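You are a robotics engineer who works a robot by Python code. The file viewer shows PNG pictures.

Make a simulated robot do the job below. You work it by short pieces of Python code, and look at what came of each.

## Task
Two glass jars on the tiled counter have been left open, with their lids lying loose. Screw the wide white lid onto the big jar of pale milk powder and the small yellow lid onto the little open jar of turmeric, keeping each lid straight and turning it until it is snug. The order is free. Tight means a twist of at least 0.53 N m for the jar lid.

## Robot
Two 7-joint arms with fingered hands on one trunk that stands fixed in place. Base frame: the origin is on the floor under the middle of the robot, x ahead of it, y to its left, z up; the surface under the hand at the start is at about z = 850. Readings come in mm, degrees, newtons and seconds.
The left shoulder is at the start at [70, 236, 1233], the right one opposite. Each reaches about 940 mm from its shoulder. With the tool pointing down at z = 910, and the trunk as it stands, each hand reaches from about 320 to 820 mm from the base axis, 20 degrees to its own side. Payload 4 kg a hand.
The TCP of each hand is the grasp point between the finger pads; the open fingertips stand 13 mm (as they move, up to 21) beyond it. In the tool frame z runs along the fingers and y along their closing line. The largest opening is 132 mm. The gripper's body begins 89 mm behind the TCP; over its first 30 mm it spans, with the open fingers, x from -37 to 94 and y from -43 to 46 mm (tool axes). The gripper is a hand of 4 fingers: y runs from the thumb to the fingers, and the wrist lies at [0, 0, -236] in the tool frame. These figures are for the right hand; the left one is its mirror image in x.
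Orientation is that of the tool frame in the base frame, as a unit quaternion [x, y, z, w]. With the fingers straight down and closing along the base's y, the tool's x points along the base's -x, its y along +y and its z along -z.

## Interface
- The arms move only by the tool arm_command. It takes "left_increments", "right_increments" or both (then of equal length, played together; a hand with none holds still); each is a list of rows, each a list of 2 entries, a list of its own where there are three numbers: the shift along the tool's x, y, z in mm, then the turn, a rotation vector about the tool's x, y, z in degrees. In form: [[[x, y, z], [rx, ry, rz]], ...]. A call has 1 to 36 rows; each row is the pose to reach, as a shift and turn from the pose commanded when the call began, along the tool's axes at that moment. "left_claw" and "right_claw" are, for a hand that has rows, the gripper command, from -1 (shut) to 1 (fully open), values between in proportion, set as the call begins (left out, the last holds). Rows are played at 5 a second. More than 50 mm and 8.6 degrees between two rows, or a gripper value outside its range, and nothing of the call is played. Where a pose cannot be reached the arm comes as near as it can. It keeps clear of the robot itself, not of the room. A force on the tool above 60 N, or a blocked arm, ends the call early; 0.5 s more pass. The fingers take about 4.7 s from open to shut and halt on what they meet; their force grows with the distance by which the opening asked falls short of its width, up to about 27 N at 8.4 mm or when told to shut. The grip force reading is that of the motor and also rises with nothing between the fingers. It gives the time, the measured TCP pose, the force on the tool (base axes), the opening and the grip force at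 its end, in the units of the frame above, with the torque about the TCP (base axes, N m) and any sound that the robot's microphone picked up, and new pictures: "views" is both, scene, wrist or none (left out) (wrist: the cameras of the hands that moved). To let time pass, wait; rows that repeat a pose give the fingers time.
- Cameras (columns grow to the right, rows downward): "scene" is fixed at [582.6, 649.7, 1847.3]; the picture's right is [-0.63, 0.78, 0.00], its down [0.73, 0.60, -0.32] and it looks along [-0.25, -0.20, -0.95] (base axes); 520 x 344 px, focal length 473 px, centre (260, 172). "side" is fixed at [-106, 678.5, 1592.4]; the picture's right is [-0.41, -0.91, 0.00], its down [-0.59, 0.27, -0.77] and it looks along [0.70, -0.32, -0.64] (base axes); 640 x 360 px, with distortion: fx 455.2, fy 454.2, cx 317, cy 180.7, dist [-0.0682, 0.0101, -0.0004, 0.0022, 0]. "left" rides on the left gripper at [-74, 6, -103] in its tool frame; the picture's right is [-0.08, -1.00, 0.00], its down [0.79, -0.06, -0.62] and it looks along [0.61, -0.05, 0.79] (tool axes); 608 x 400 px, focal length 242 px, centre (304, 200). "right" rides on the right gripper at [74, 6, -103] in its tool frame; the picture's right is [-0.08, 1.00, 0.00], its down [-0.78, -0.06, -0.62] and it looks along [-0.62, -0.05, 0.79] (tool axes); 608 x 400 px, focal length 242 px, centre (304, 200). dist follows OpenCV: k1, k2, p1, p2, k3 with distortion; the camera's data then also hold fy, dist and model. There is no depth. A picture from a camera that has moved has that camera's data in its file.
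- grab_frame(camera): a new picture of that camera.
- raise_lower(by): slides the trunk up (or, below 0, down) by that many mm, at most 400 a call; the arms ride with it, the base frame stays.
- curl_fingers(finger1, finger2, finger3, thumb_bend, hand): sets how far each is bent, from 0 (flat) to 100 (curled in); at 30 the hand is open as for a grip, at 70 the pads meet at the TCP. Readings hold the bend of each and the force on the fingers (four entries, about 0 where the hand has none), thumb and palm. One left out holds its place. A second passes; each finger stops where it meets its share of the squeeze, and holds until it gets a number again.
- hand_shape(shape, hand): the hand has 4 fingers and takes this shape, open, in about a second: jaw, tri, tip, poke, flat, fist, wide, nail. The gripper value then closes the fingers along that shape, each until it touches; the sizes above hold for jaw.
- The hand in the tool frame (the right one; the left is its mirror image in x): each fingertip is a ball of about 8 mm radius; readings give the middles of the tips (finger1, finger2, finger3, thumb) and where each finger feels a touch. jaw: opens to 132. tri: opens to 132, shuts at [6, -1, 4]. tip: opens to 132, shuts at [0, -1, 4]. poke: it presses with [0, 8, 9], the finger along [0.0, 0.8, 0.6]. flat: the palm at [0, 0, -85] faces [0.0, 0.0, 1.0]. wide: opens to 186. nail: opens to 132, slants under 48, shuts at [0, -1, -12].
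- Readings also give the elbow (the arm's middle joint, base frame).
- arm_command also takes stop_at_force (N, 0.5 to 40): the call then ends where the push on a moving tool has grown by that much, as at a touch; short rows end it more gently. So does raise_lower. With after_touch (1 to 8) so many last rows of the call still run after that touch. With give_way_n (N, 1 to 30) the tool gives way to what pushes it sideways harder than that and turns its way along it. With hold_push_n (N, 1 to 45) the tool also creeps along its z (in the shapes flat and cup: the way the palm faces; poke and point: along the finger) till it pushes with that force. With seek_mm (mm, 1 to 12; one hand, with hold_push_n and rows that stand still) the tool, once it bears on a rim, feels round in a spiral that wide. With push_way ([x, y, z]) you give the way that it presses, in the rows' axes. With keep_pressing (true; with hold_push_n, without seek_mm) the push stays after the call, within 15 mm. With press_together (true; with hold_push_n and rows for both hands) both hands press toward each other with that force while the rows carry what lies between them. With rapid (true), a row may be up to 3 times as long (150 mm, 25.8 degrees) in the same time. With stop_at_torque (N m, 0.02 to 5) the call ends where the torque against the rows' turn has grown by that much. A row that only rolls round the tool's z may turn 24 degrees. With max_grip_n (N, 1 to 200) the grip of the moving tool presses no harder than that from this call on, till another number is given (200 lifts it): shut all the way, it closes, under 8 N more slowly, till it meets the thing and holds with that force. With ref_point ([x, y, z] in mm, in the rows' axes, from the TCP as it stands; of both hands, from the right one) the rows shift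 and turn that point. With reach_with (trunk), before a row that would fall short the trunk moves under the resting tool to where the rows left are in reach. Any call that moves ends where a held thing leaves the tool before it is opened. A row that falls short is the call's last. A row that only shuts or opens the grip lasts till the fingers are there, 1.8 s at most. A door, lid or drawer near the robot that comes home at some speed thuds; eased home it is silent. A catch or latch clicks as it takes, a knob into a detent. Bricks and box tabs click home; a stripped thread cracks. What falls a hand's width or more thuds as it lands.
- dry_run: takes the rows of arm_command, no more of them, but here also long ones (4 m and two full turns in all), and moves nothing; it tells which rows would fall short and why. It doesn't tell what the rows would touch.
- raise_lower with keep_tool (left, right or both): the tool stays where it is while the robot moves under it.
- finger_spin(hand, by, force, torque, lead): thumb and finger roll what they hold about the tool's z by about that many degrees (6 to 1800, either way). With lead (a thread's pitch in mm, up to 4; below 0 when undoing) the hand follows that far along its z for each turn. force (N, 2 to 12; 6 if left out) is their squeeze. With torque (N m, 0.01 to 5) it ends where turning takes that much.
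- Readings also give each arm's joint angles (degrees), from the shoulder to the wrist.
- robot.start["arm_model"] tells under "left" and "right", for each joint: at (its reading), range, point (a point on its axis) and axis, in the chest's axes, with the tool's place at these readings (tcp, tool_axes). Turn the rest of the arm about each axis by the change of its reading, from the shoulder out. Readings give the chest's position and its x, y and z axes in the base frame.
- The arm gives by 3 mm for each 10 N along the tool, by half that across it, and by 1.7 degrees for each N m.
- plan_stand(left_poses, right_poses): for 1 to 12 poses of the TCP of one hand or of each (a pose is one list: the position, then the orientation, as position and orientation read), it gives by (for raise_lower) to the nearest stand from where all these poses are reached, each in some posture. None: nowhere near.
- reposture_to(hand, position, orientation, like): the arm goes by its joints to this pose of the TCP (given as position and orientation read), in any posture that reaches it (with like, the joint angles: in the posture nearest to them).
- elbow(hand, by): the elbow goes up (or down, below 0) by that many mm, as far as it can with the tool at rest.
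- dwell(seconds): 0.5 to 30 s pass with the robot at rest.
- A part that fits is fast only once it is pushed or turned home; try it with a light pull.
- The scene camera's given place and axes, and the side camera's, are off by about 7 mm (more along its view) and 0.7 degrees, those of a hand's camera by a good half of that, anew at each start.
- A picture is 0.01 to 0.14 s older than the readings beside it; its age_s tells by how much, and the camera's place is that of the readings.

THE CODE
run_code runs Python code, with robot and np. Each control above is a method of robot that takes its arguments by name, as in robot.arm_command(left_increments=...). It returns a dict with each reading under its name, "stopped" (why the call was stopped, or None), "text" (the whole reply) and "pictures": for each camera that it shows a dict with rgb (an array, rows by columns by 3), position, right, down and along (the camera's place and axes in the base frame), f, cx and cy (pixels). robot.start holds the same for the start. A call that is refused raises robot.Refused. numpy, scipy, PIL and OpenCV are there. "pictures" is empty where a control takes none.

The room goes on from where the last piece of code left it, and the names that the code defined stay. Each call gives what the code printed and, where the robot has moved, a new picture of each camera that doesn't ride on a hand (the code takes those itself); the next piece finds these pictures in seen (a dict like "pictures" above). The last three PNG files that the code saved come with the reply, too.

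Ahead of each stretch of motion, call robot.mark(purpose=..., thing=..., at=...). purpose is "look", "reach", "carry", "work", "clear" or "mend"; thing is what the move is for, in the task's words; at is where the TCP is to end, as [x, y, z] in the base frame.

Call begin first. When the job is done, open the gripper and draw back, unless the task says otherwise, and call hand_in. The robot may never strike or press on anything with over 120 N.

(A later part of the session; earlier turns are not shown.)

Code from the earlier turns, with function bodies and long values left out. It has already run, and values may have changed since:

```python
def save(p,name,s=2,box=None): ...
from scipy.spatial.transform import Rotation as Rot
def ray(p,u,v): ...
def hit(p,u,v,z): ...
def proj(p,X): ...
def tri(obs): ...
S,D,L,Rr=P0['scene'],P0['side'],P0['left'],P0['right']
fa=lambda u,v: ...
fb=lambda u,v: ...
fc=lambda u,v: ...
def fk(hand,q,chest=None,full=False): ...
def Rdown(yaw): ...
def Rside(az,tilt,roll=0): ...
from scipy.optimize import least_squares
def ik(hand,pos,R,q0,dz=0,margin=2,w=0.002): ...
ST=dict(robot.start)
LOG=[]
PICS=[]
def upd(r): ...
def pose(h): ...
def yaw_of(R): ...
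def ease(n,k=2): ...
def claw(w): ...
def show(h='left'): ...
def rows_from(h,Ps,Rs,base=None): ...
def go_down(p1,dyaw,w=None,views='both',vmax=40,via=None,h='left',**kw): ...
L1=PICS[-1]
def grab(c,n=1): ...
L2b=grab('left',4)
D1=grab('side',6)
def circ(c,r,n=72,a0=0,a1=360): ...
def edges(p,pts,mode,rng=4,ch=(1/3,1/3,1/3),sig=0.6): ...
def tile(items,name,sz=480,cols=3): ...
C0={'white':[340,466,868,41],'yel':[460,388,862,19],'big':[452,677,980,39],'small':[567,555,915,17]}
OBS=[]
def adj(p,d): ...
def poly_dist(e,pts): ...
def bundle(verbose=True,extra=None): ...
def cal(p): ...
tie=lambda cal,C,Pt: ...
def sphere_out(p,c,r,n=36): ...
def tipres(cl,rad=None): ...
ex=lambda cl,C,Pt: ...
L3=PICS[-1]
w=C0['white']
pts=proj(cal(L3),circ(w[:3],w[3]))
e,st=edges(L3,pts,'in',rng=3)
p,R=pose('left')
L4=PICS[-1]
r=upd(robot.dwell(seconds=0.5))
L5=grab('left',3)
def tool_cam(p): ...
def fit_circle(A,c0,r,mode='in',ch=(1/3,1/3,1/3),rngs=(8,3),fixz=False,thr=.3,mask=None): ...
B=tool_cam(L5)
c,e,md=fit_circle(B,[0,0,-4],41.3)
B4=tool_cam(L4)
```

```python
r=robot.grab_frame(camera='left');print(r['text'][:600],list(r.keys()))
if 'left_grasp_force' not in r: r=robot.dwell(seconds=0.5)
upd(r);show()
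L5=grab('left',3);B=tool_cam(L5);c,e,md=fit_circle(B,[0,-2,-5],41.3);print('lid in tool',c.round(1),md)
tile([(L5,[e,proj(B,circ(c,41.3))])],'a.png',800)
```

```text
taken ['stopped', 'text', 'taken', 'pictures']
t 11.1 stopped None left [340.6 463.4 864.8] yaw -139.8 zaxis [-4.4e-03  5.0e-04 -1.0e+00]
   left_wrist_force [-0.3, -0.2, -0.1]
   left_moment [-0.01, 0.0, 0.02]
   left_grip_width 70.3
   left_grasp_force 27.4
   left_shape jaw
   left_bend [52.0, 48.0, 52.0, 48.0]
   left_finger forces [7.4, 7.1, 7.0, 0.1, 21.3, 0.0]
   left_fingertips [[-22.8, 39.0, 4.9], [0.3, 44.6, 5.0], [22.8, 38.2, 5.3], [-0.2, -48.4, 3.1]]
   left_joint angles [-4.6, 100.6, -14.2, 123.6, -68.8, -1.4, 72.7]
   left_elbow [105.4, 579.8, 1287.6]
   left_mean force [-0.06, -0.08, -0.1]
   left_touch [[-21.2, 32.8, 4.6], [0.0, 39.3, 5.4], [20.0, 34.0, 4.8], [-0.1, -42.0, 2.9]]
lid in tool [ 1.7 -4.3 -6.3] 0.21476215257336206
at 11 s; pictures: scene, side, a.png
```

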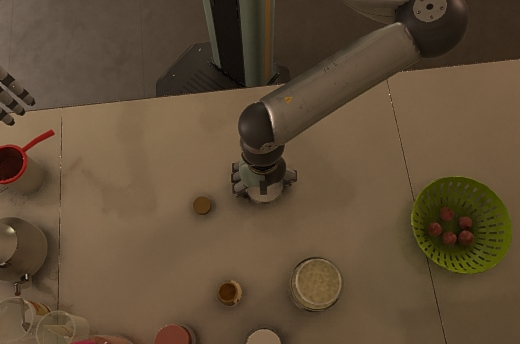

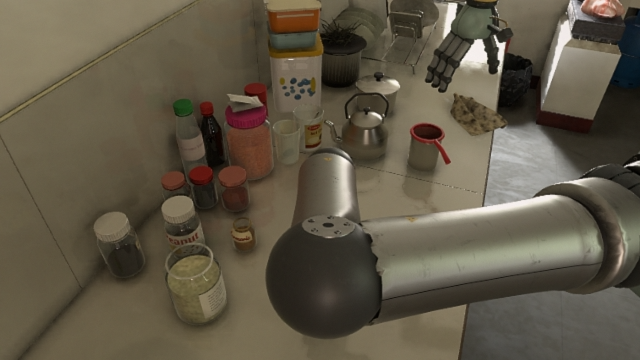

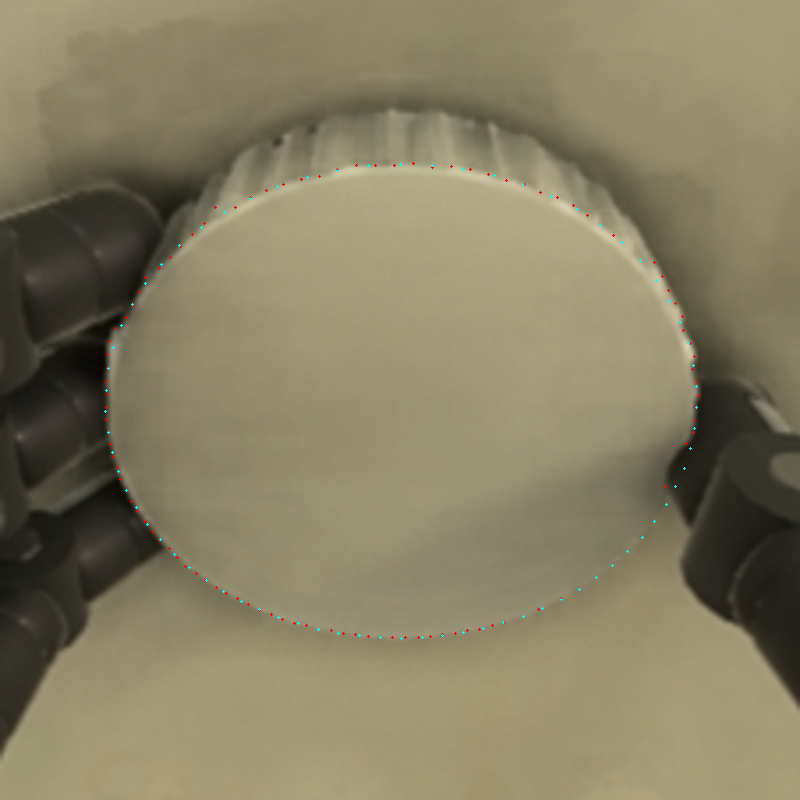

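```python
for P in (L2b,L3,L4,L5):
    B=tool_cam(P);w=C0['white'];ct=Rot.from_quat(P['q']).inv().apply(np.array(w[:3])-P['tcp'])
    c,e,md=fit_circle(B,ct,41.3);print(B['position'].round(1),B['along'].round(4),'pred',ct.round(1),'fit',c.round(1),round(md,2),e.min(0).round(1),e.max(0).round(1))
bundle(False,ex)
for P in (L2b,L3,L4,L5):
    B=tool_cam(P);w=C0['white'];ct=Rot.from_quat(P['q']).inv().apply(np.array(w[:3])-P['tcp'])
    c,e,md=fit_circle(B,ct,w[3]);print(B['position'].round(1),B['along'].round(4),'pred',ct.round(1),'fit',c.round(1),round(md,2))
```

```text
[-76.4   5.5 -99.7] [ 0.6136 -0.0476  0.7882] pred [-0.3  2.5 64.4] fit [-0.5  2.6 64.7] 0.19 [242.8  82.1] [357.8 189.3]
[-75.    6.4 -97.7] [ 0.6125 -0.0501  0.7888] pred [-1.1  1.3 -1.8] fit [-0.7  0.6 -2.1] 0.26 [219.1 117.8] [388.3 253.8]
[ -73.8    3.1 -102.1] [ 0.6145 -0.0505  0.7873] pred [ 0.5 -2.6 -3.8] fit [ 1.5 -5.9 -6.3] 0.23 [226.3 120.8] [393.3 254.2]
[ -73.8    3.1 -102.1] [ 0.6142 -0.0507  0.7876] pred [ 0.6 -2.4 -3.8] fit [ 1.7 -4.2 -6.3] 0.23 [223.1 120.3] [390.2 254.2]
left [ 2.21 -3.1   1.86  0.    0.11 -0.14] [0.5  0.53 0.6  0.12 0.14 0.16]
right [-0.  0.  0.  0. -0. -0.] [2.3  2.3  3.5  0.25 0.25 0.25]
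scene [ 0.26 -1.76 -2.94  0.11  0.07  0.73] [3.17 3.01 2.89 0.18 0.18 0.22]
side [-0.62  3.18  2.95 -0.04 -0.44  0.13] [2.7  2.72 2.19 0.18 0.18 0.18]
big [451.1 677.1 979.7  39.5] [0.86 0.82 1.01 0.2 ]
small [564.7 554.3 912.4  17.5] [0.87 0.83 0.89 0.12]
small_in [564.7 554.3 912.4  17.2] [0.87 0.84 1.31 0.27]
white [339.4 465.7 868.8  41.3] [0.37 0.37 0.82 0.15]
yel [459.5 388.2 862.9  18.9] [0.56 0.59 1.07 0.14]
noise [[-0.06, -0.04, -0.11, 0.03, -0.04, -0.01], [-0.12, -0.2, 0.14, 0.04, 0.02, -0.1], [0.16, 0.25, -0.06, -0.06, 0.01, 0.08], [-0.25, -0.12, -0.09, -0.0, -0.03, 0.0]] 86.54102578455188
[-76.7   5.8 -99.6] [ 0.6145 -0.0483  0.7874] pred [-0.4  2.3 64.2] fit [-0.7  2.7 64.5] 0.2
[-75.3   6.7 -97.6] [ 0.6135 -0.0508  0.788 ] pred [-1.1  1.1 -2. ] fit [-1.   0.8 -2.2] 0.29
[ -74.2    3.4 -102. ] [ 0.6155 -0.0512  0.7865] pred [ 0.4 -2.8 -4. ] fit [ 1.2 -5.7 -6.4] 0.2
[ -74.1    3.4 -102. ] [ 0.6152 -0.0515  0.7868] pred [ 0.6 -2.6 -4. ] fit [ 1.4 -4.1 -6.4] 0.21
at 11 s; pictures: none, as the robot has not moved
```

```python
HP=[L,L1,L2b,L3,L5]
def camM(p): return np.stack([p['right'],p['down'],p['along']],1)
Mt=Rot.from_matrix([Rot.from_quat(p['q']).inv().as_matrix()@camM(p) for p in HP]).mean()
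print(Mt.as_matrix().T.round(4))
cmds=np.array([(376.7,459.3,1176.3),(348,464,1040),(340.6,466.7,933.8),(341.7,464.6,866.8),(341.6,463.1,866.2)])
for p,c in zip(HP,cmds):
    Rc=Rot.from_matrix(camM(p))*Mt.inv();t=p['position']-Rc.apply([-74,6,-103])
    print((p['tcp']-c).round(1),(t-c).round(1),(Rc*Rot.from_quat(p['q']).inv()).as_rotvec(degrees=True).round(2),Rc.as_matrix()[:,2].round(4))
for Y in (340,350,358):
    rows=rows_from('left',[[350,490,1000],[409,662,1035],[451,677,990],[451,677,990],[451,677,990],[451,677,990]],[Rdown(y) for y in (250,Y,Y,240,130,25)])
    print(Y,robot.dry_run(left_increments=rows)['text'][:300])
```

```text
[[-7.630e-02 -9.971e-01 -4.000e-04]
 [ 7.854e-01 -5.990e-02 -6.161e-01]
 [ 6.142e-01 -4.740e-02  7.877e-01]]
[0. 0. 0.] [-0.6 -0.  -0.5] [ 0.03 -0.   -0.05] [-2.e-03  5.e-04 -1.e+00]
[-0.6 -0.7  1.2] [ 0.  -1.3  1.7] [ 0.01  0.12 -0.03] [ 4.1e-03 -8.0e-04 -1.0e+00]
[-2.1  1.  -0.8] [-1.7 -1.3 -0.8] [-0.03 -0.07 -0.01] [-0.0032 -0.     -1.    ]
[-2.2  2.7  0. ] [-0.4  0.7 -2. ] [0.04 0.08 0.03] [-0.0059  0.0012 -1.    ]
[-1.   0.3 -1.4] [-0.3  1.8  1.1] [0.14 0.   0.06] [-0.0045  0.0029 -1.    ]
340 every row is in reach
left fingertips at the last pose, as now bent (base frame): [[456.0, 720.0, 988.0], [432.0, 717.0, 987.0], [414.0, 701.0, 987.0], [471.0, 631.0, 990.0]]
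350 every row is in reach
left fingertips at the last pose, as now bent (base frame): [[456.0, 720.0, 988.0], [432.0, 717.0, 987.0], [414.0, 701.0, 987.0], [471.0, 631.0, 990.0]]
358 every row is in reach
left fingertips at the last pose, as now bent (base frame): [[456.0, 720.0, 988.0], [432.0, 717.0, 987.0], [414.0, 701.0, 987.0], [471.0, 631.0, 990.0]]
at 11 s; pictures: scene, side
```

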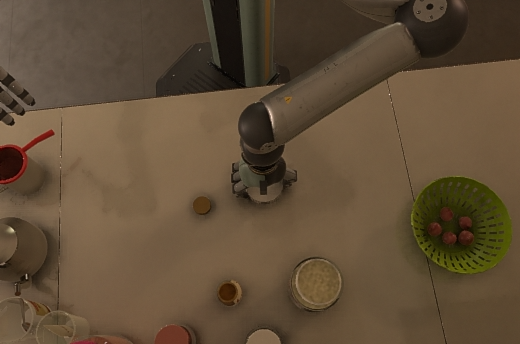

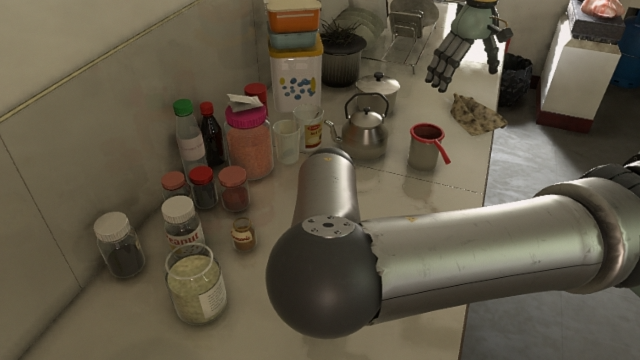

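```python
CMD={'left':(np.array([340.7,463.4,866.0]),Rdown(220.1)),'right':(np.array([558.1,47.2,1148.6]),Rdown(0))}
def play(moves,**kw):
    a={}
    for h,(Ps,Rs) in moves.items(): a[h+'_increments']=rows_from(h,Ps,Rs,CMD[h])
    r=upd(robot.arm_command(**a,**kw))
    for h,(Ps,Rs) in moves.items(): CMD[h]=(np.array(Ps[-1],float),Rs[-1])
    if r['stopped']: print('STOPPED',r['stopped'])
    return r
def bez(ctrl,s):
    c=[np.array(x,float) for x in ctrl]
    while len(c)>1: c=[a+(b-a)*s for a,b in zip(c[:-1],c[1:])]
    return c[0]
def plan_down(p1,dyaw,vmax=40,via=None,h='left',nmin=2):
    p0,R0=CMD[h];y0=yaw_of(R0);ctrl=[p0]+list(via or [])+[p1]
    for n in range(nmin,37):
        s=ease(n,1 if n<8 else 2);Ps=[bez(ctrl,x) for x in s]
        if np.max(np.linalg.norm(np.diff([p0]+Ps,axis=0),axis=1))<=vmax and np.max(np.diff(np.r_[0,s]))*abs(dyaw)<=8.4: break
    return Ps,[Rdown(y0+dyaw*x) for x in s]
def go_down(p1,dyaw,w=None,vmax=40,via=None,h='left',**kw):
    if w is not None: kw[h+'_claw']=claw(w)
    return play({h:plan_down(p1,dyaw,vmax,via,h)},**kw)
def grabh(h='left',n=3,cmd=True):
    p=grab(h,n);p['cmd']=CMD[h][0].copy() if cmd else None
    return p
def smooth(p,cmd=None):
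    # average the three estimates of the hand's place
    if 'raw' not in p: p['raw']=p['position'].copy()
    Rc=Rot.from_matrix(camM(p))*Mt.inv();off=Rc.apply([-74,6,-103]);t=p['raw']-off
    cmd=p.get('cmd') if cmd is None else cmd
    est=(t+p['tcp'])/2 if cmd is None else (t+p['tcp']+2*cmd)/4
    p['position']=est+off;p['est']=est;return p
for p,c in zip(HP,cmds): smooth(p,c+[-.9,.3,-.15])
robot.mark(purpose='carry',thing='wide white lid',at=[451,680,990])
r=go_down([410,660,1032],130,via=[[341,466,1050],[370,560,1050]])
show();L6=smooth(grabh());print(L6['est'],L6['raw']-L6['position'])
save(L6,'b.png',2)
b=C0['big'];pts=proj(cal(L6),circ(b[:3],b[3]));e,st=edges(L6,pts,'ridge',rng=5)
tile([(L6,[e,pts])],'a.png',800)
```

```text
t 15.3 stopped None left [ 409.6  659.4 1033.4] yaw -10.0 zaxis [-0.0036  0.0043 -1.    ]
   left_wrist_force [0.1, -0.2, 0.6]
   left_moment [0.03, 0.02, 0.04]
   left_grip_width 70.0
   left_grasp_force 26.9
   left_shape jaw
   left_bend [52.0, 48.0, 52.0, 48.0]
   left_finger forces [9.7, 8.9, 9.2, 0.0, 27.8, 0.0]
   left_fingertips [[-22.8, 37.9, 5.0], [-0.3, 44.0, 4.7], [22.8, 38.2, 5.3], [-0.2, -48.4, 3.1]]
   left_joint angles [-13.7, 119.6, -5.4, 81.4, -73.6, 31.2, 168.2]
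   left_elbow [140.1, 540.5, 1387.6]
   left_mean force [-0.06, -0.08, -0.1]
   left_touch [[-21.5, 32.6, 5.3], [0.0, 38.6, 4.5], [18.9, 33.5, 5.3], [0.4, -42.1, 3.5]]
[ 410.1196637   659.32935812 1032.64314127] [ 0.75899111 -1.41192565  0.52942382]
at 15 s; pictures: scene, side, b.png, a.png
```

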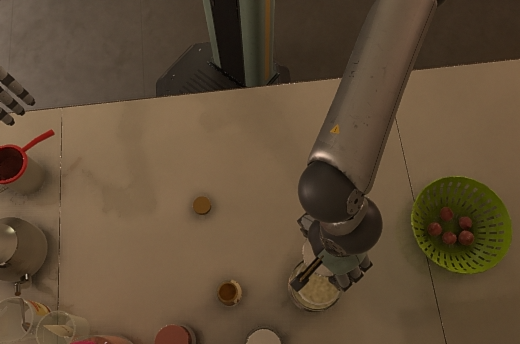

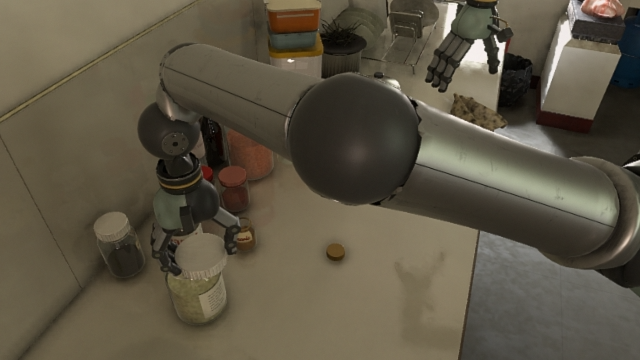

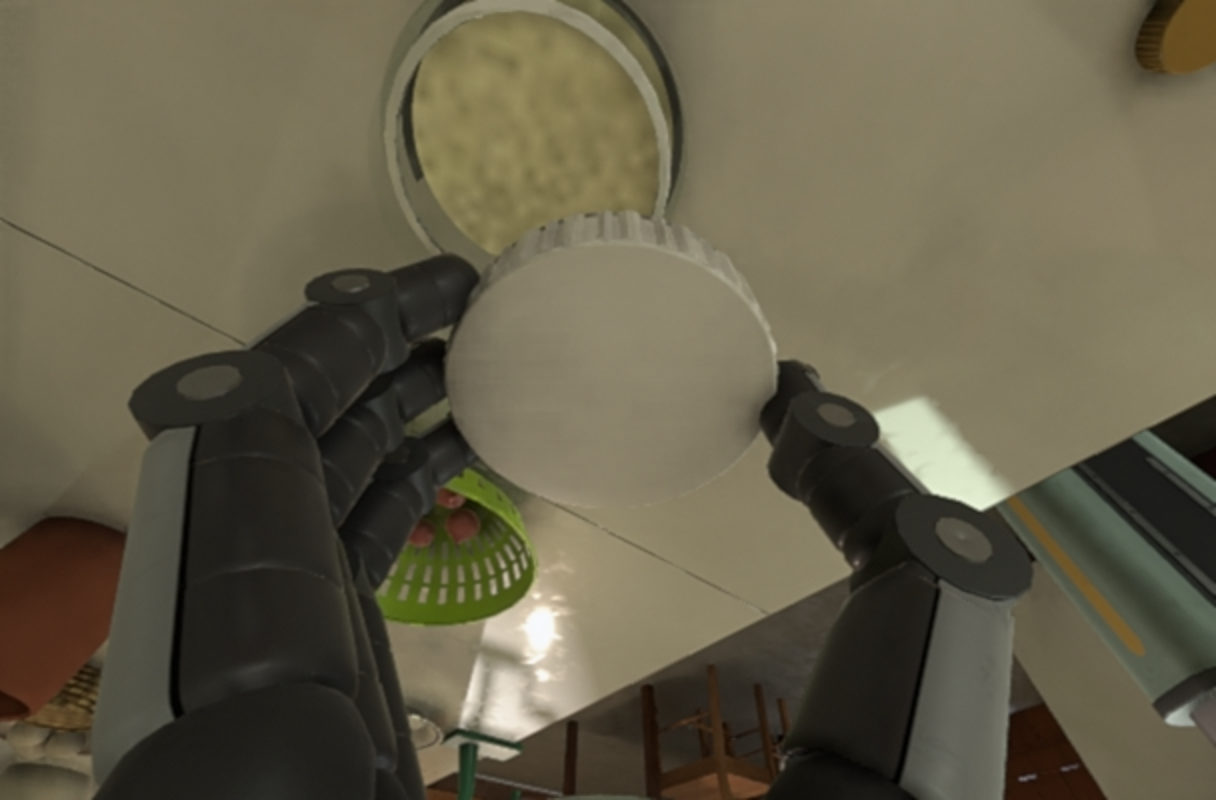

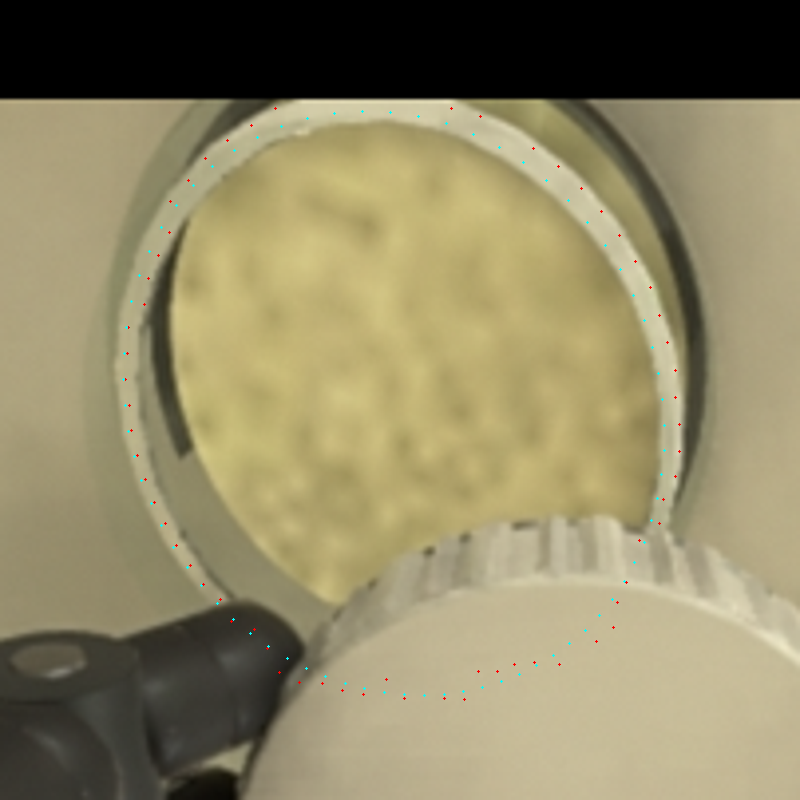

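```python
def fit_xyr(A,c0,r0,mode,rng=3,ch=(1/3,1/3,1/3),mask=None,thr=.3):
    e,st=edges(A,proj(A,circ(c0,r0,150)),mode,rng=rng,ch=ch);m=st>thr*np.median(st)
    if mask: m&=mask(e)
    e=e[m];g=lambda x:poly_dist(e,proj(A,circ([x[0],x[1],c0[2]],x[2],240)))
    s=least_squares(g,[c0[0],c0[1],r0],loss='cauchy',f_scale=.5);return s.x,e,np.median(abs(s.fun))
A=cal(L6);mk=lambda e:e[:,1]<105
xo,eo,m1=fit_xyr(A,[452,676,980],41.3,'in',mask=mk);xi,ei,m2=fit_xyr(A,[452,676,980],38,'out',ch=(0,0,1),mask=mk)
print(xo.round(1),m1,xi.round(1),m2)
c,e,md=fit_circle(A,L6['est']+[0,-3,4],41.3);print('lid',c.round(1),md,'in tool',CMD['left'][1].inv().apply(c-L6['est']).round(1))
D2=grab('side',4);A2=cal(D2);c2,e2,md2=fit_circle(A2,c,41.3,rngs=(3,2),fixz=True);print('side lid',c2.round(1),md2)
tile([(L6,[eo,ei,e]),(D2,[e2,proj(A2,circ(c,41.3)),proj(A2,circ(c-[0,0,20],41.3))])],'a.png',750)
```

```text
[451.5 676.   41.2] 0.17195543949515646 [451.3 676.3  38.2] 0.20285040694491321
lid [ 409.5  656.1 1036.7] 0.3538909113135125 in tool [ 0.  -3.3 -4.1]
side lid [ 408.8  656.7 1036.7] 0.24641861607843873
at 15 s; pictures: a.png
```

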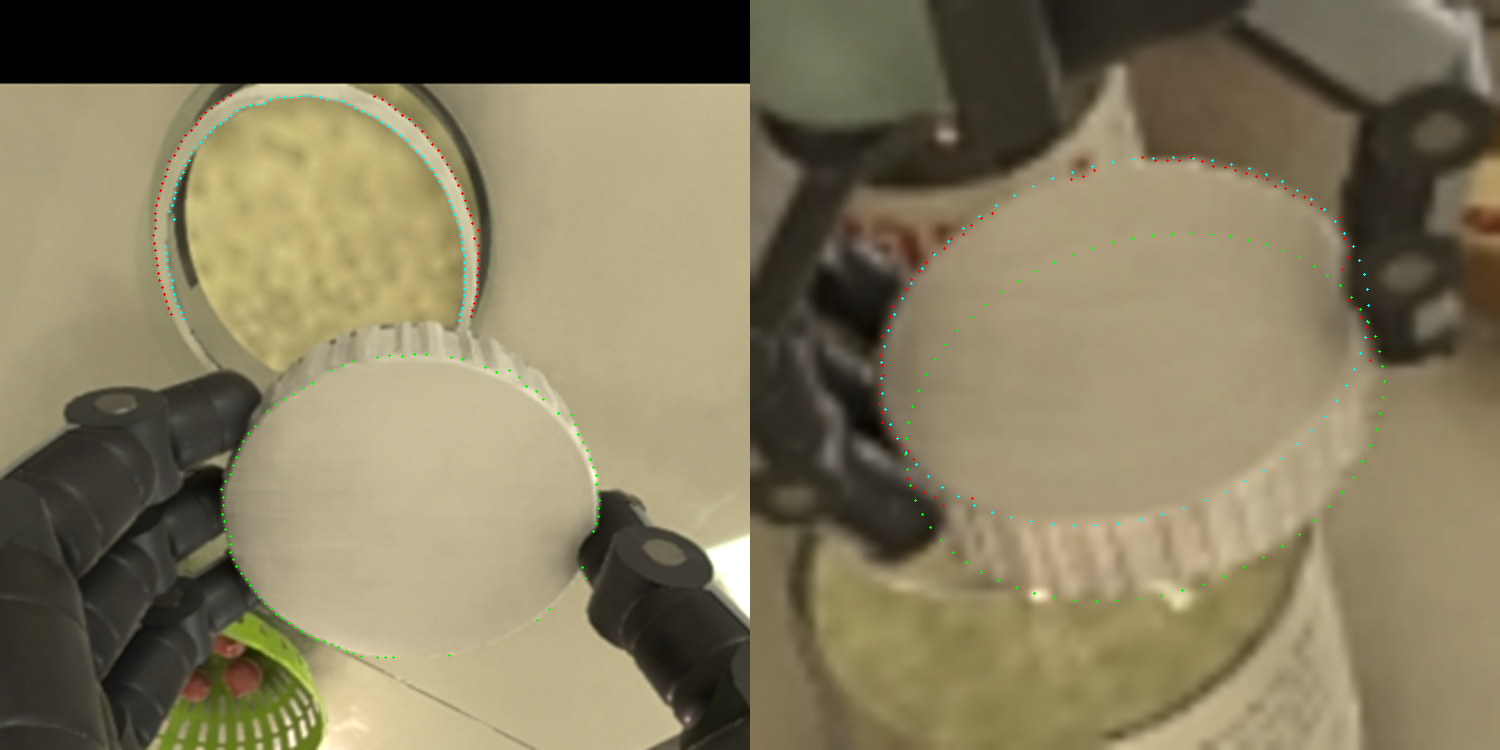

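```python
robot.mark(purpose='carry',thing='wide white lid',at=[452,680,985])
r=go_down([452.0,680.2,1003],0,via=[[452,680.2,1030]],vmax=20)
print(ST['left_position'],ST['left_wrist_force'])
p,R=CMD['left']
r=play({'left':([p-[0,0,3*i] for i in range(1,10)],[R]*9)},stop_at_force=4)
print(r['text'][:1000])
L7=smooth(grabh(cmd=False));print(L7['est']);save(L7,'b.png',2)
D3=grab('side',4);save(D3,'a.png',6,(130,190,270,335))
```

```text
[452.3, 681.0, 1013.6] [-3.3, 0.0, 18.4]
STOPPED stopped in row 3 (left hand): the force on the tool changed by as much as was asked; the commanded pose now lies on the row's line, as far along as the tool got
t: 17.8
left_position: [454.0, 681.2, 1009.0]
left_orientation: [0.087, 0.996, 0.008, 0.001]
left_wrist_force: [-1.8, -1.0, -0.4]
left_moment: [0.04, 0.01, -0.03]
left_grip_width: 69.2
left_grasp_force: 26.8
left_shape: jaw
left_bend: [52.0, 48.0, 52.0, 48.0]
left_finger forces: [9.2, 8.7, 9.2, 0.0, 27.7, 0.1]
left_fingertips: [[-22.8, 37.9, 5.0], [0.0, 43.8, 4.1], [23.1, 37.8, 3.8], [0.0, -47.9, 2.7]]
left_touch: [[-20.6, 32.1, 5.1], [-0.2, 38.4, 3.8], [19.7, 32.7, 3.8], [0.2, -42.0, 2.0]]
left_joint angles: [-30.8, 122.7, 2.1, 70.5, -67.2, 35.7, 168.1]
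left_elbow: [194.6, 527.1, 1377.5]
right_position: [558.5, 49.0, 1148.3]
right_orientation: [0.001, 1.0, -0.001, -0.002]
right_wrist_force: [0.4, 0.4, 0.4]
right_moment: [0.01, -0.04, 0.01]
right_grip_width: 132.0
right_grasp_force: 0.2
right_shape: jaw
right_bend: [30.0, 30.0, 30.0, 30.0]
right_finger forces: [0.0, 0.0, 0.0, 0.1, 0.1, 0.0]
right_fingertips: [[22.8, 74.4, 5.0], [0.6, 74.5, 4.6], [-22.4, 73.3, 4.5], [-0.1, -74.8, 4.1]]

[ 453.82156892  679.87516092 1009.49405992]
at 18 s; pictures: scene, side, b.png, a.png
```

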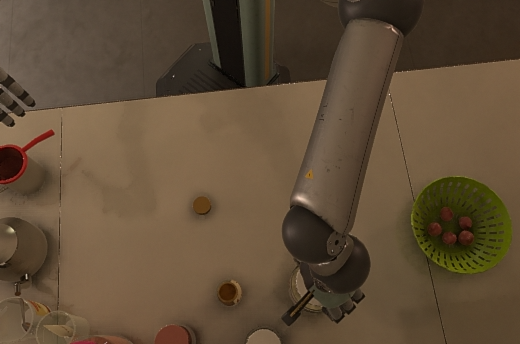

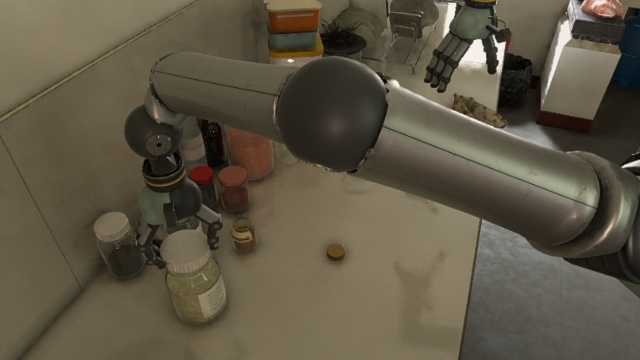

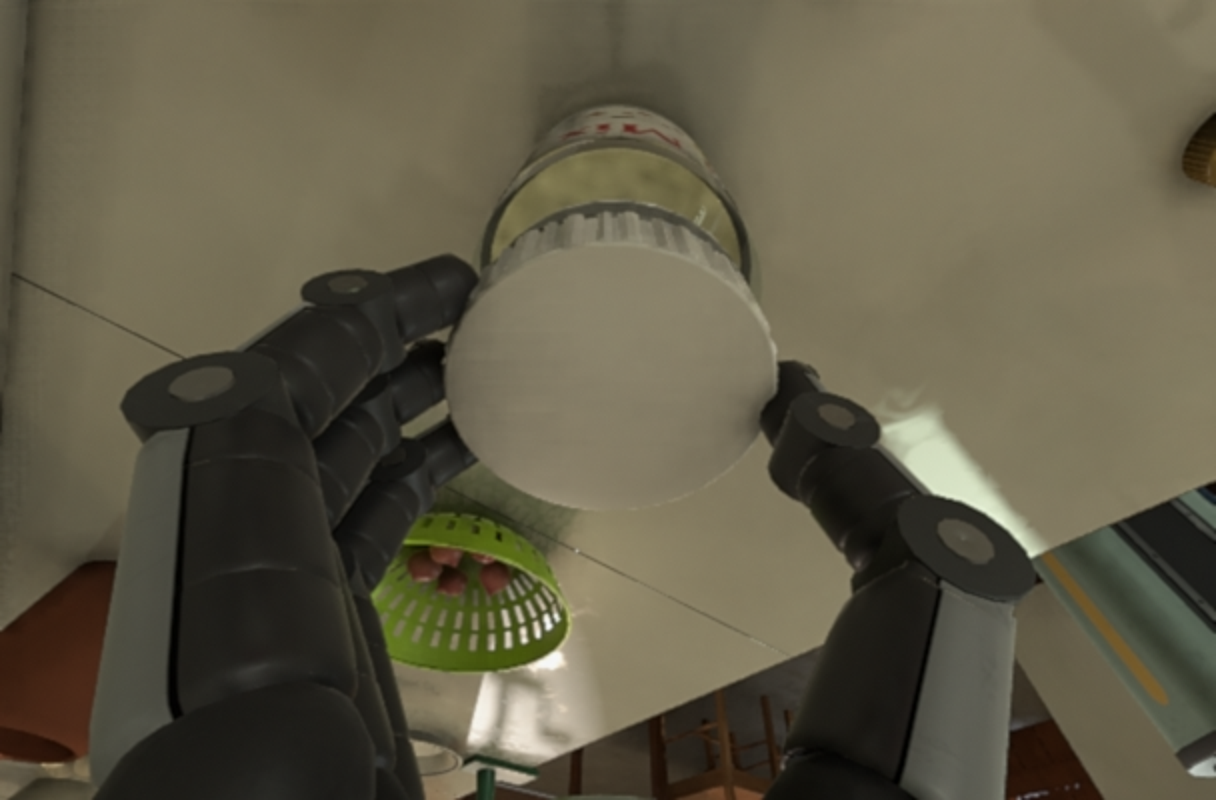

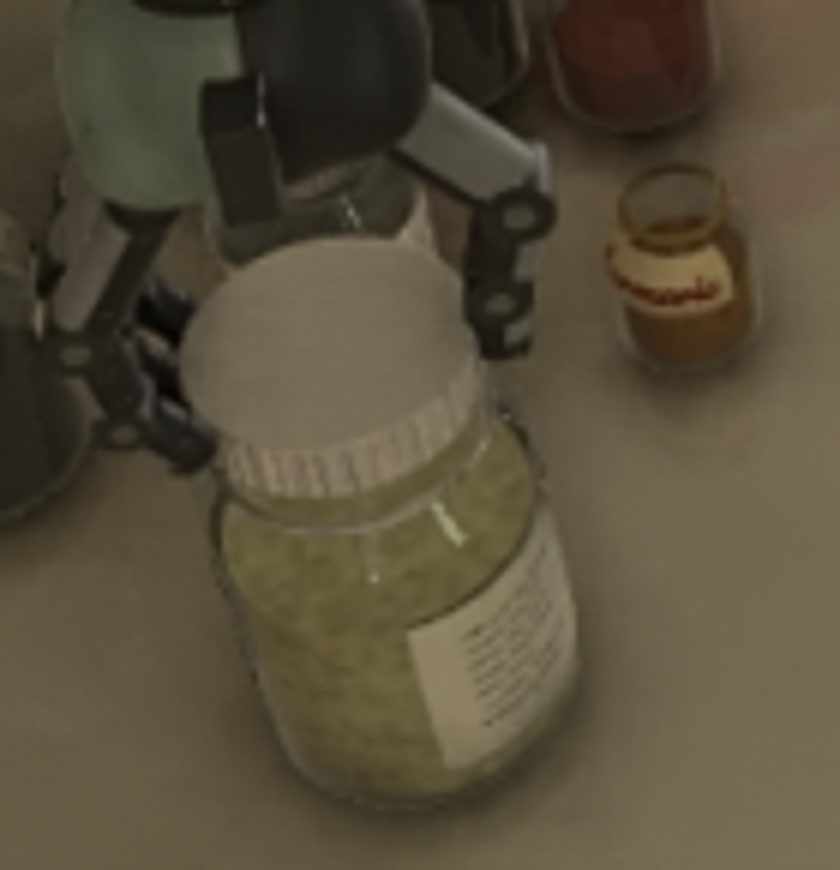

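```python
print(LOG[-2]['text'][:700]);print(LOG[-1]['text'][-400:])
def circ3(c,r,tx,ty,n=120):
    return Rot.from_rotvec(np.radians([tx,ty,0])).apply(circ([0,0,0],r,n))+np.array(c)
def fit5(pairs,c0,r):
    g=lambda x:np.concatenate([poly_dist(e,proj(A,circ3(x[:3],r,x[3],x[4],240))) for A,e in pairs])
    s=least_squares(g,np.r_[c0,0,0],loss='cauchy',f_scale=.5);return s.x.round(1),np.median(abs(s.fun)).round(2)
for P in (L5,L6,L7):
    A=cal(P);c,e,md=fit_circle(A,P['est']+Rot.from_quat(P['q']).apply([0,-3.3,-4]),41.3);print(c.round(1),fit5([(A,e)],c,41.3))
A2=cal(D3);c2,e2,md2=fit_circle(A2,c,41.3,rngs=(3,2),fixz=True);print('side lid',c2.round(1),md2)
b=C0['big']
tile([(D3,[proj(A2,circ(c,41.3)),proj(A2,circ(c-[0,0,20],41.3)),proj(A2,circ(b[:3],41))]),(D1,[proj(A2,circ(b[:3],41,12)),proj(A2,circ([b[0],b[1],999],38,24))]),
(L7,[e,proj(A,circ(b[:3],41)),proj(A,circ([b[0],b[1],940],47))]),(L6,[proj(cal(L6),circ([b[0],b[1],999],38,24))])],'a.png',700,2)
d=np.abs(D3['rgb']-D1['rgb'])*4;save(np.clip(d,0,255),'b.png',5,(130,190,270,335))
```

```text
t: 16.8
left_position: [452.3, 681.0, 1013.6]
left_orientation: [0.087, 0.996, 0.011, 0.002]
left_wrist_force: [-3.3, 0.0, 18.4]
left_moment: [0.56, -0.07, 0.06]
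left_grip_width: 69.7
left_grasp_force: 27.2
left_shape: jaw
left_bend: [52.0, 48.0, 52.0, 48.0]
left_finger forces: [9.9, 9.3, 10.8, 0.1, 30.6, 0.1]
left_fingertips: [[-22.8, 37.9, 5.0], [-0.3, 44.0, 4.7], [22.8, 38.2, 5.3], [-0.2, -48.4, 3.1]]
left_touch: [[-21.0, 32.6, 5.0], [-0.1, 38.0, 5.4], [20.1, 33.2, 5.0], [-0.1, -42.8, 2.0]]
left_joint angles: [-31.4, 123.0, 2.1, 69.8, -67.0, 36.2, 167.9]
left_elbow: [196.1, 526.4, 1379.6]
right_position: [557.0, 46.4, 1150.8]
right_orientation: [0.0, 1.0, 0.0, -0.001]
right_wrist_force: [
3, 1439.9]
left joints allow a turn about the tool's z of: [360.0, -10.0]
trunk travel left (down, up): [-712.0, 228.0]
chest position: [5.6, 4.6, 1232.4]
chest axes: [[1.0, -0.0001, -0.0039], [0.0001, 1.0, -0.0034], [0.0039, 0.0034, 1.0]]
stopped in row 3 (left hand): the force on the tool changed by as much as was asked; the commanded pose now lies on the row's line, as far along as the tool got
[338.6 466.3 869.8] (array([ 3.386e+02,  4.663e+02,  8.700e+02, -0.000e+00,  2.000e-01]), np.float64(0.22))
[ 409.6  656.1 1036.7] (array([4.0930e+02, 6.5600e+02, 1.0359e+03, 9.0000e-01, 9.0000e-01]), np.float64(0.36))
[ 453.5  676.9 1014.6] (array([4.5310e+02, 6.7650e+02, 1.0139e+03, 1.7000e+00, 2.0000e-01]), np.float64(0.37))
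side lid [ 452.4  678.3 1014.6] 0.3007440921428256
at 18 s; pictures: a.png, b.png
```

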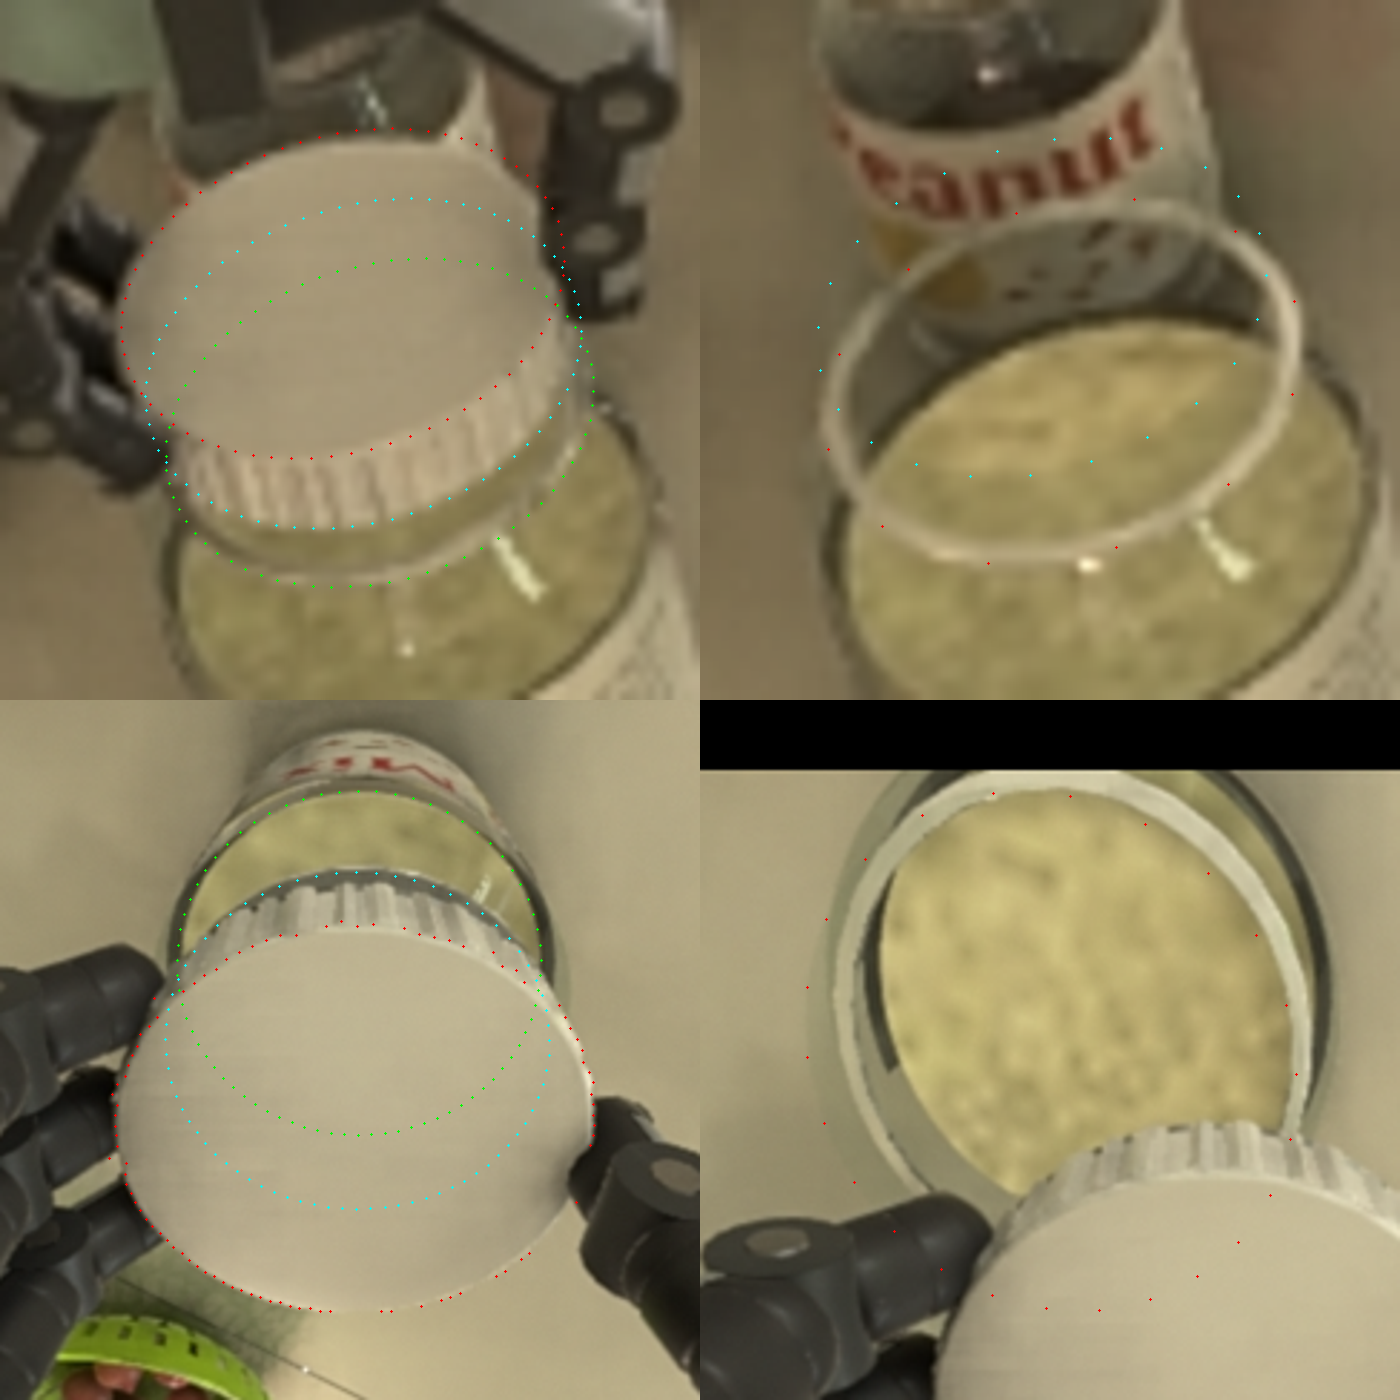

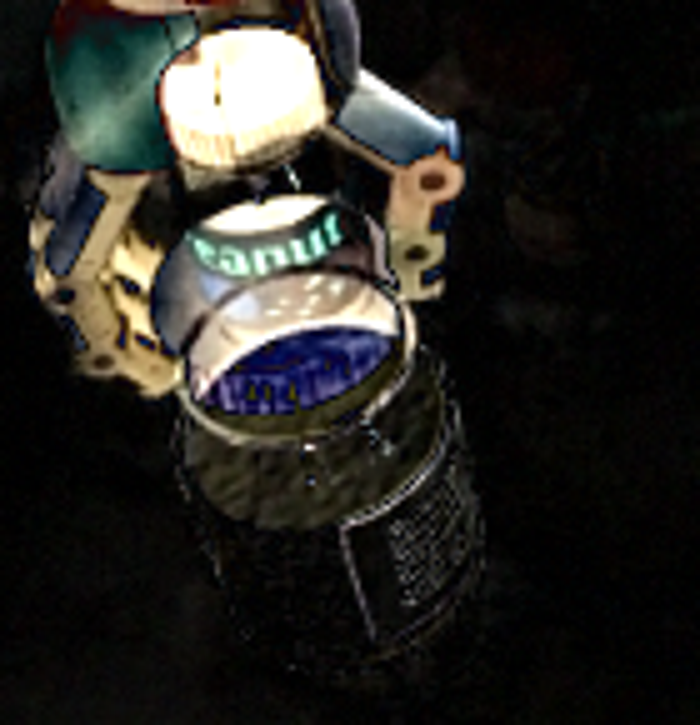

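```python
CMD['left']=(np.array([453.2,680.2,1009.3]),Rot.from_rotvec(np.radians([0.6,0,0]))*Rdown(350.1))
robot.mark(purpose='work',thing='wide white lid',at=[453,680,1005])
r=play({'left':([[452.8,680.0,1009.3]]*5,[Rdown(350.1)]*5)},hold_push_n=8)
def tail(r): print(r['text'][r['text'].find('chest axes'):].split('\n',1)[-1] if 'chest axes' in r['text'] else '')
show();tail(r)
L8=smooth(grabh(cmd=False));print(L8['est'])
D4=grab('side',4);save(D4,'a.png',6,(130,190,270,335))
A=cal(L8);c,e,md=fit_circle(A,L8['est']+Rot.from_quat(L8['q']).apply([0,-3.3,-4]),41.3);print(c.round(1),fit5([(A,e)],c,41.3))
```

```text
t 19.1 stopped None left [ 451.8  679.6 1001. ] yaw -10.1 zaxis [ 0.0016 -0.0042 -1.    ]
   left_wrist_force [2.4, 2.0, 7.1]
   left_moment [0.24, -0.06, -0.03]
   left_grip_width 69.1
   left_grasp_force 27.4
   left_shape jaw
   left_bend [52.0, 48.0, 52.0, 49.0]
   left_finger forces [10.7, 9.7, 10.0, 0.0, 27.3, 0.1]
   left_fingertips [[-22.3, 38.3, 4.9], [-0.3, 44.8, 4.0], [23.3, 39.6, 5.4], [0.0, -47.9, 2.7]]
   left_joint angles [-32.3, 122.0, 2.5, 69.6, -66.5, 36.7, 167.6]
   left_elbow [196.8, 531.6, 1373.3]
   left_mean force [0.59, 1.64, 2.73]
   left_touch [[-21.0, 34.7, 5.0], [-0.2, 38.6, 3.7], [20.3, 34.6, 4.6], [-0.1, -42.2, 2.4]]
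chest axes: [[1.0, 0.0, -0.0028], [0.0, 1.0, -0.002], [0.0028, 0.002, 1.0]]
[ 451.98537923  678.55211426 1001.02146012]
[ 451.5  676.  1005.9] (array([4.5140e+02, 6.7610e+02, 1.0057e+03, 2.0000e-01, 3.0000e-01]), np.float64(0.3))
at 19 s; pictures: scene, side, a.png
```

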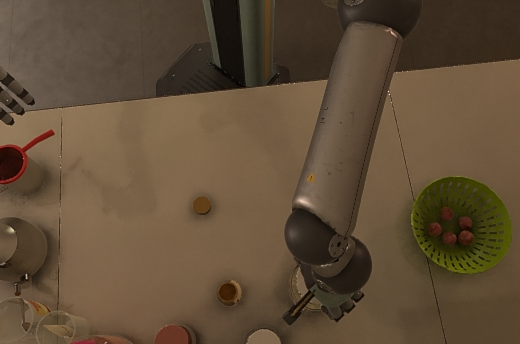

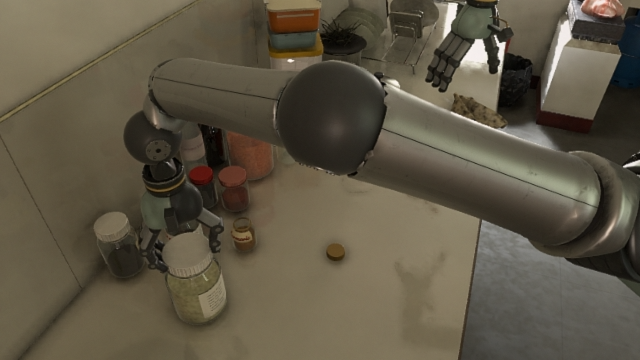

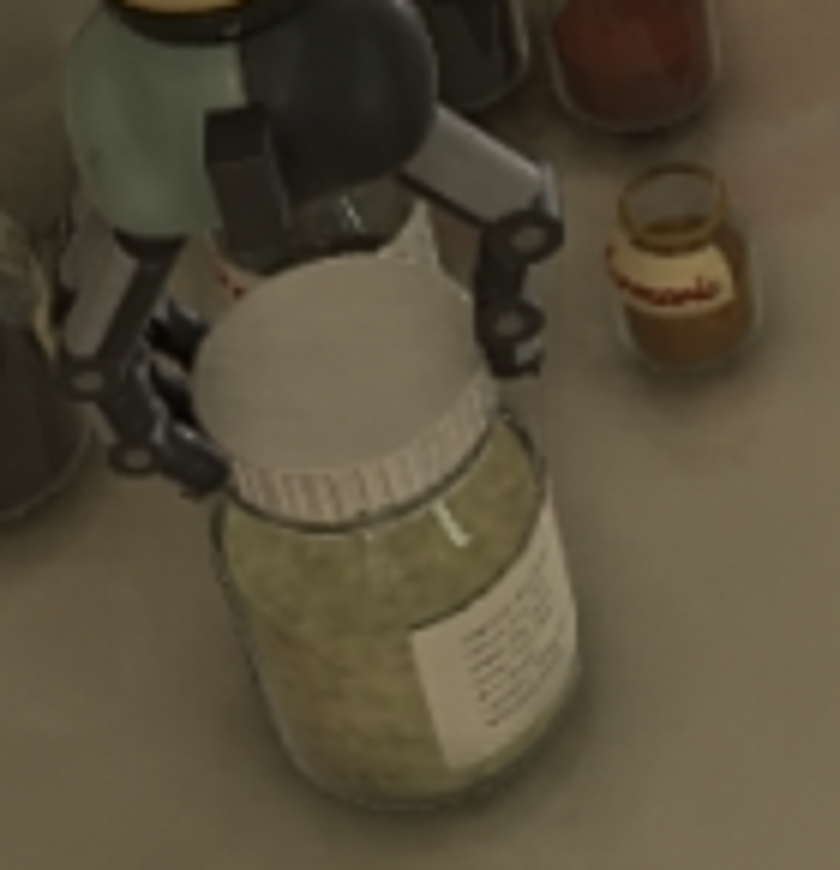

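```python
def twist(angs,off,shift=(0,0,0),h='left',**kw):
    R0=pose(h)[1];off=np.array([off[0],off[1],0.]);sh=R0.inv().apply(shift);rows=[]
    for i,a in enumerate(angs):
        d=off-Rot.from_euler('z',a,degrees=True).apply(off)+sh*min(1,(i+1)/min(3,len(angs)))
        rows.append([[float(x) for x in d],[0.,0.,float(a)]])
    r=upd(robot.arm_command(**{h+'_increments':rows},**kw));CMD[h]=(pose(h)[0],Rdown(yaw_of(pose(h)[1])))
    return r
robot.mark(purpose='work',thing='wide white lid',at=[451,676,997])
r=twist(ease(25,1)*200,(0,-3.0),shift=(0.3,0.4,0),hold_push_n=12,stop_at_torque=0.28)
show();tail(r)
L9=smooth(grabh(cmd=False));print(L9['est']);save(L9,'b.png',2)
D5=grab('side',4);save(D5,'a.png',6,(130,190,270,335))
A=cal(L9);c,e,md=fit_circle(A,L9['est']+Rot.from_quat(L9['q']).apply([0,-3.3,-4]),41.3);print(c.round(1),fit5([(A,e)],c,41.3))
```

```text
t 24.5 stopped None left [451.8 674.5 998.6] yaw 150.1 zaxis [ 0.0077 -0.0021 -1.    ]
   left_wrist_force [2.7, -0.5, 11.6]
   left_moment [-0.09, 0.01, 0.1]
   left_grip_width 69.0
   left_grasp_force 27.5
   left_shape jaw
   left_bend [52.0, 48.0, 52.0, 49.0]
   left_finger forces [9.8, 8.9, 9.9, 0.0, 28.9, 0.0]
   left_fingertips [[-23.4, 38.1, 4.4], [-0.3, 44.8, 4.0], [23.3, 39.6, 5.4], [0.0, -47.9, 2.7]]
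   left_joint angles [-33.8, 142.6, -32.9, 80.9, -10.1, 50.1, 4.5]
   left_elbow [242.1, 460.8, 1440.6]
   left_mean force [0.59, 1.64, 2.73]
   left_touch [[-20.9, 33.9, 4.2], [-0.2, 39.0, 4.4], [20.1, 34.3, 5.6], [0.2, -41.9, 2.0]]
chest axes: [[1.0, 0.0, -0.003], [0.0, 1.0, -0.0009], [0.003, 0.0009, 1.0]]
[452.42340797 673.66748687 998.52310273]
[ 453.5  675.8 1004.1] (array([ 4.5360e+02,  6.7560e+02,  1.0036e+03, -1.0000e-01, -6.0000e-01]), np.float64(0.23))
at 24 s; pictures: scene, side, b.png, a.png
```

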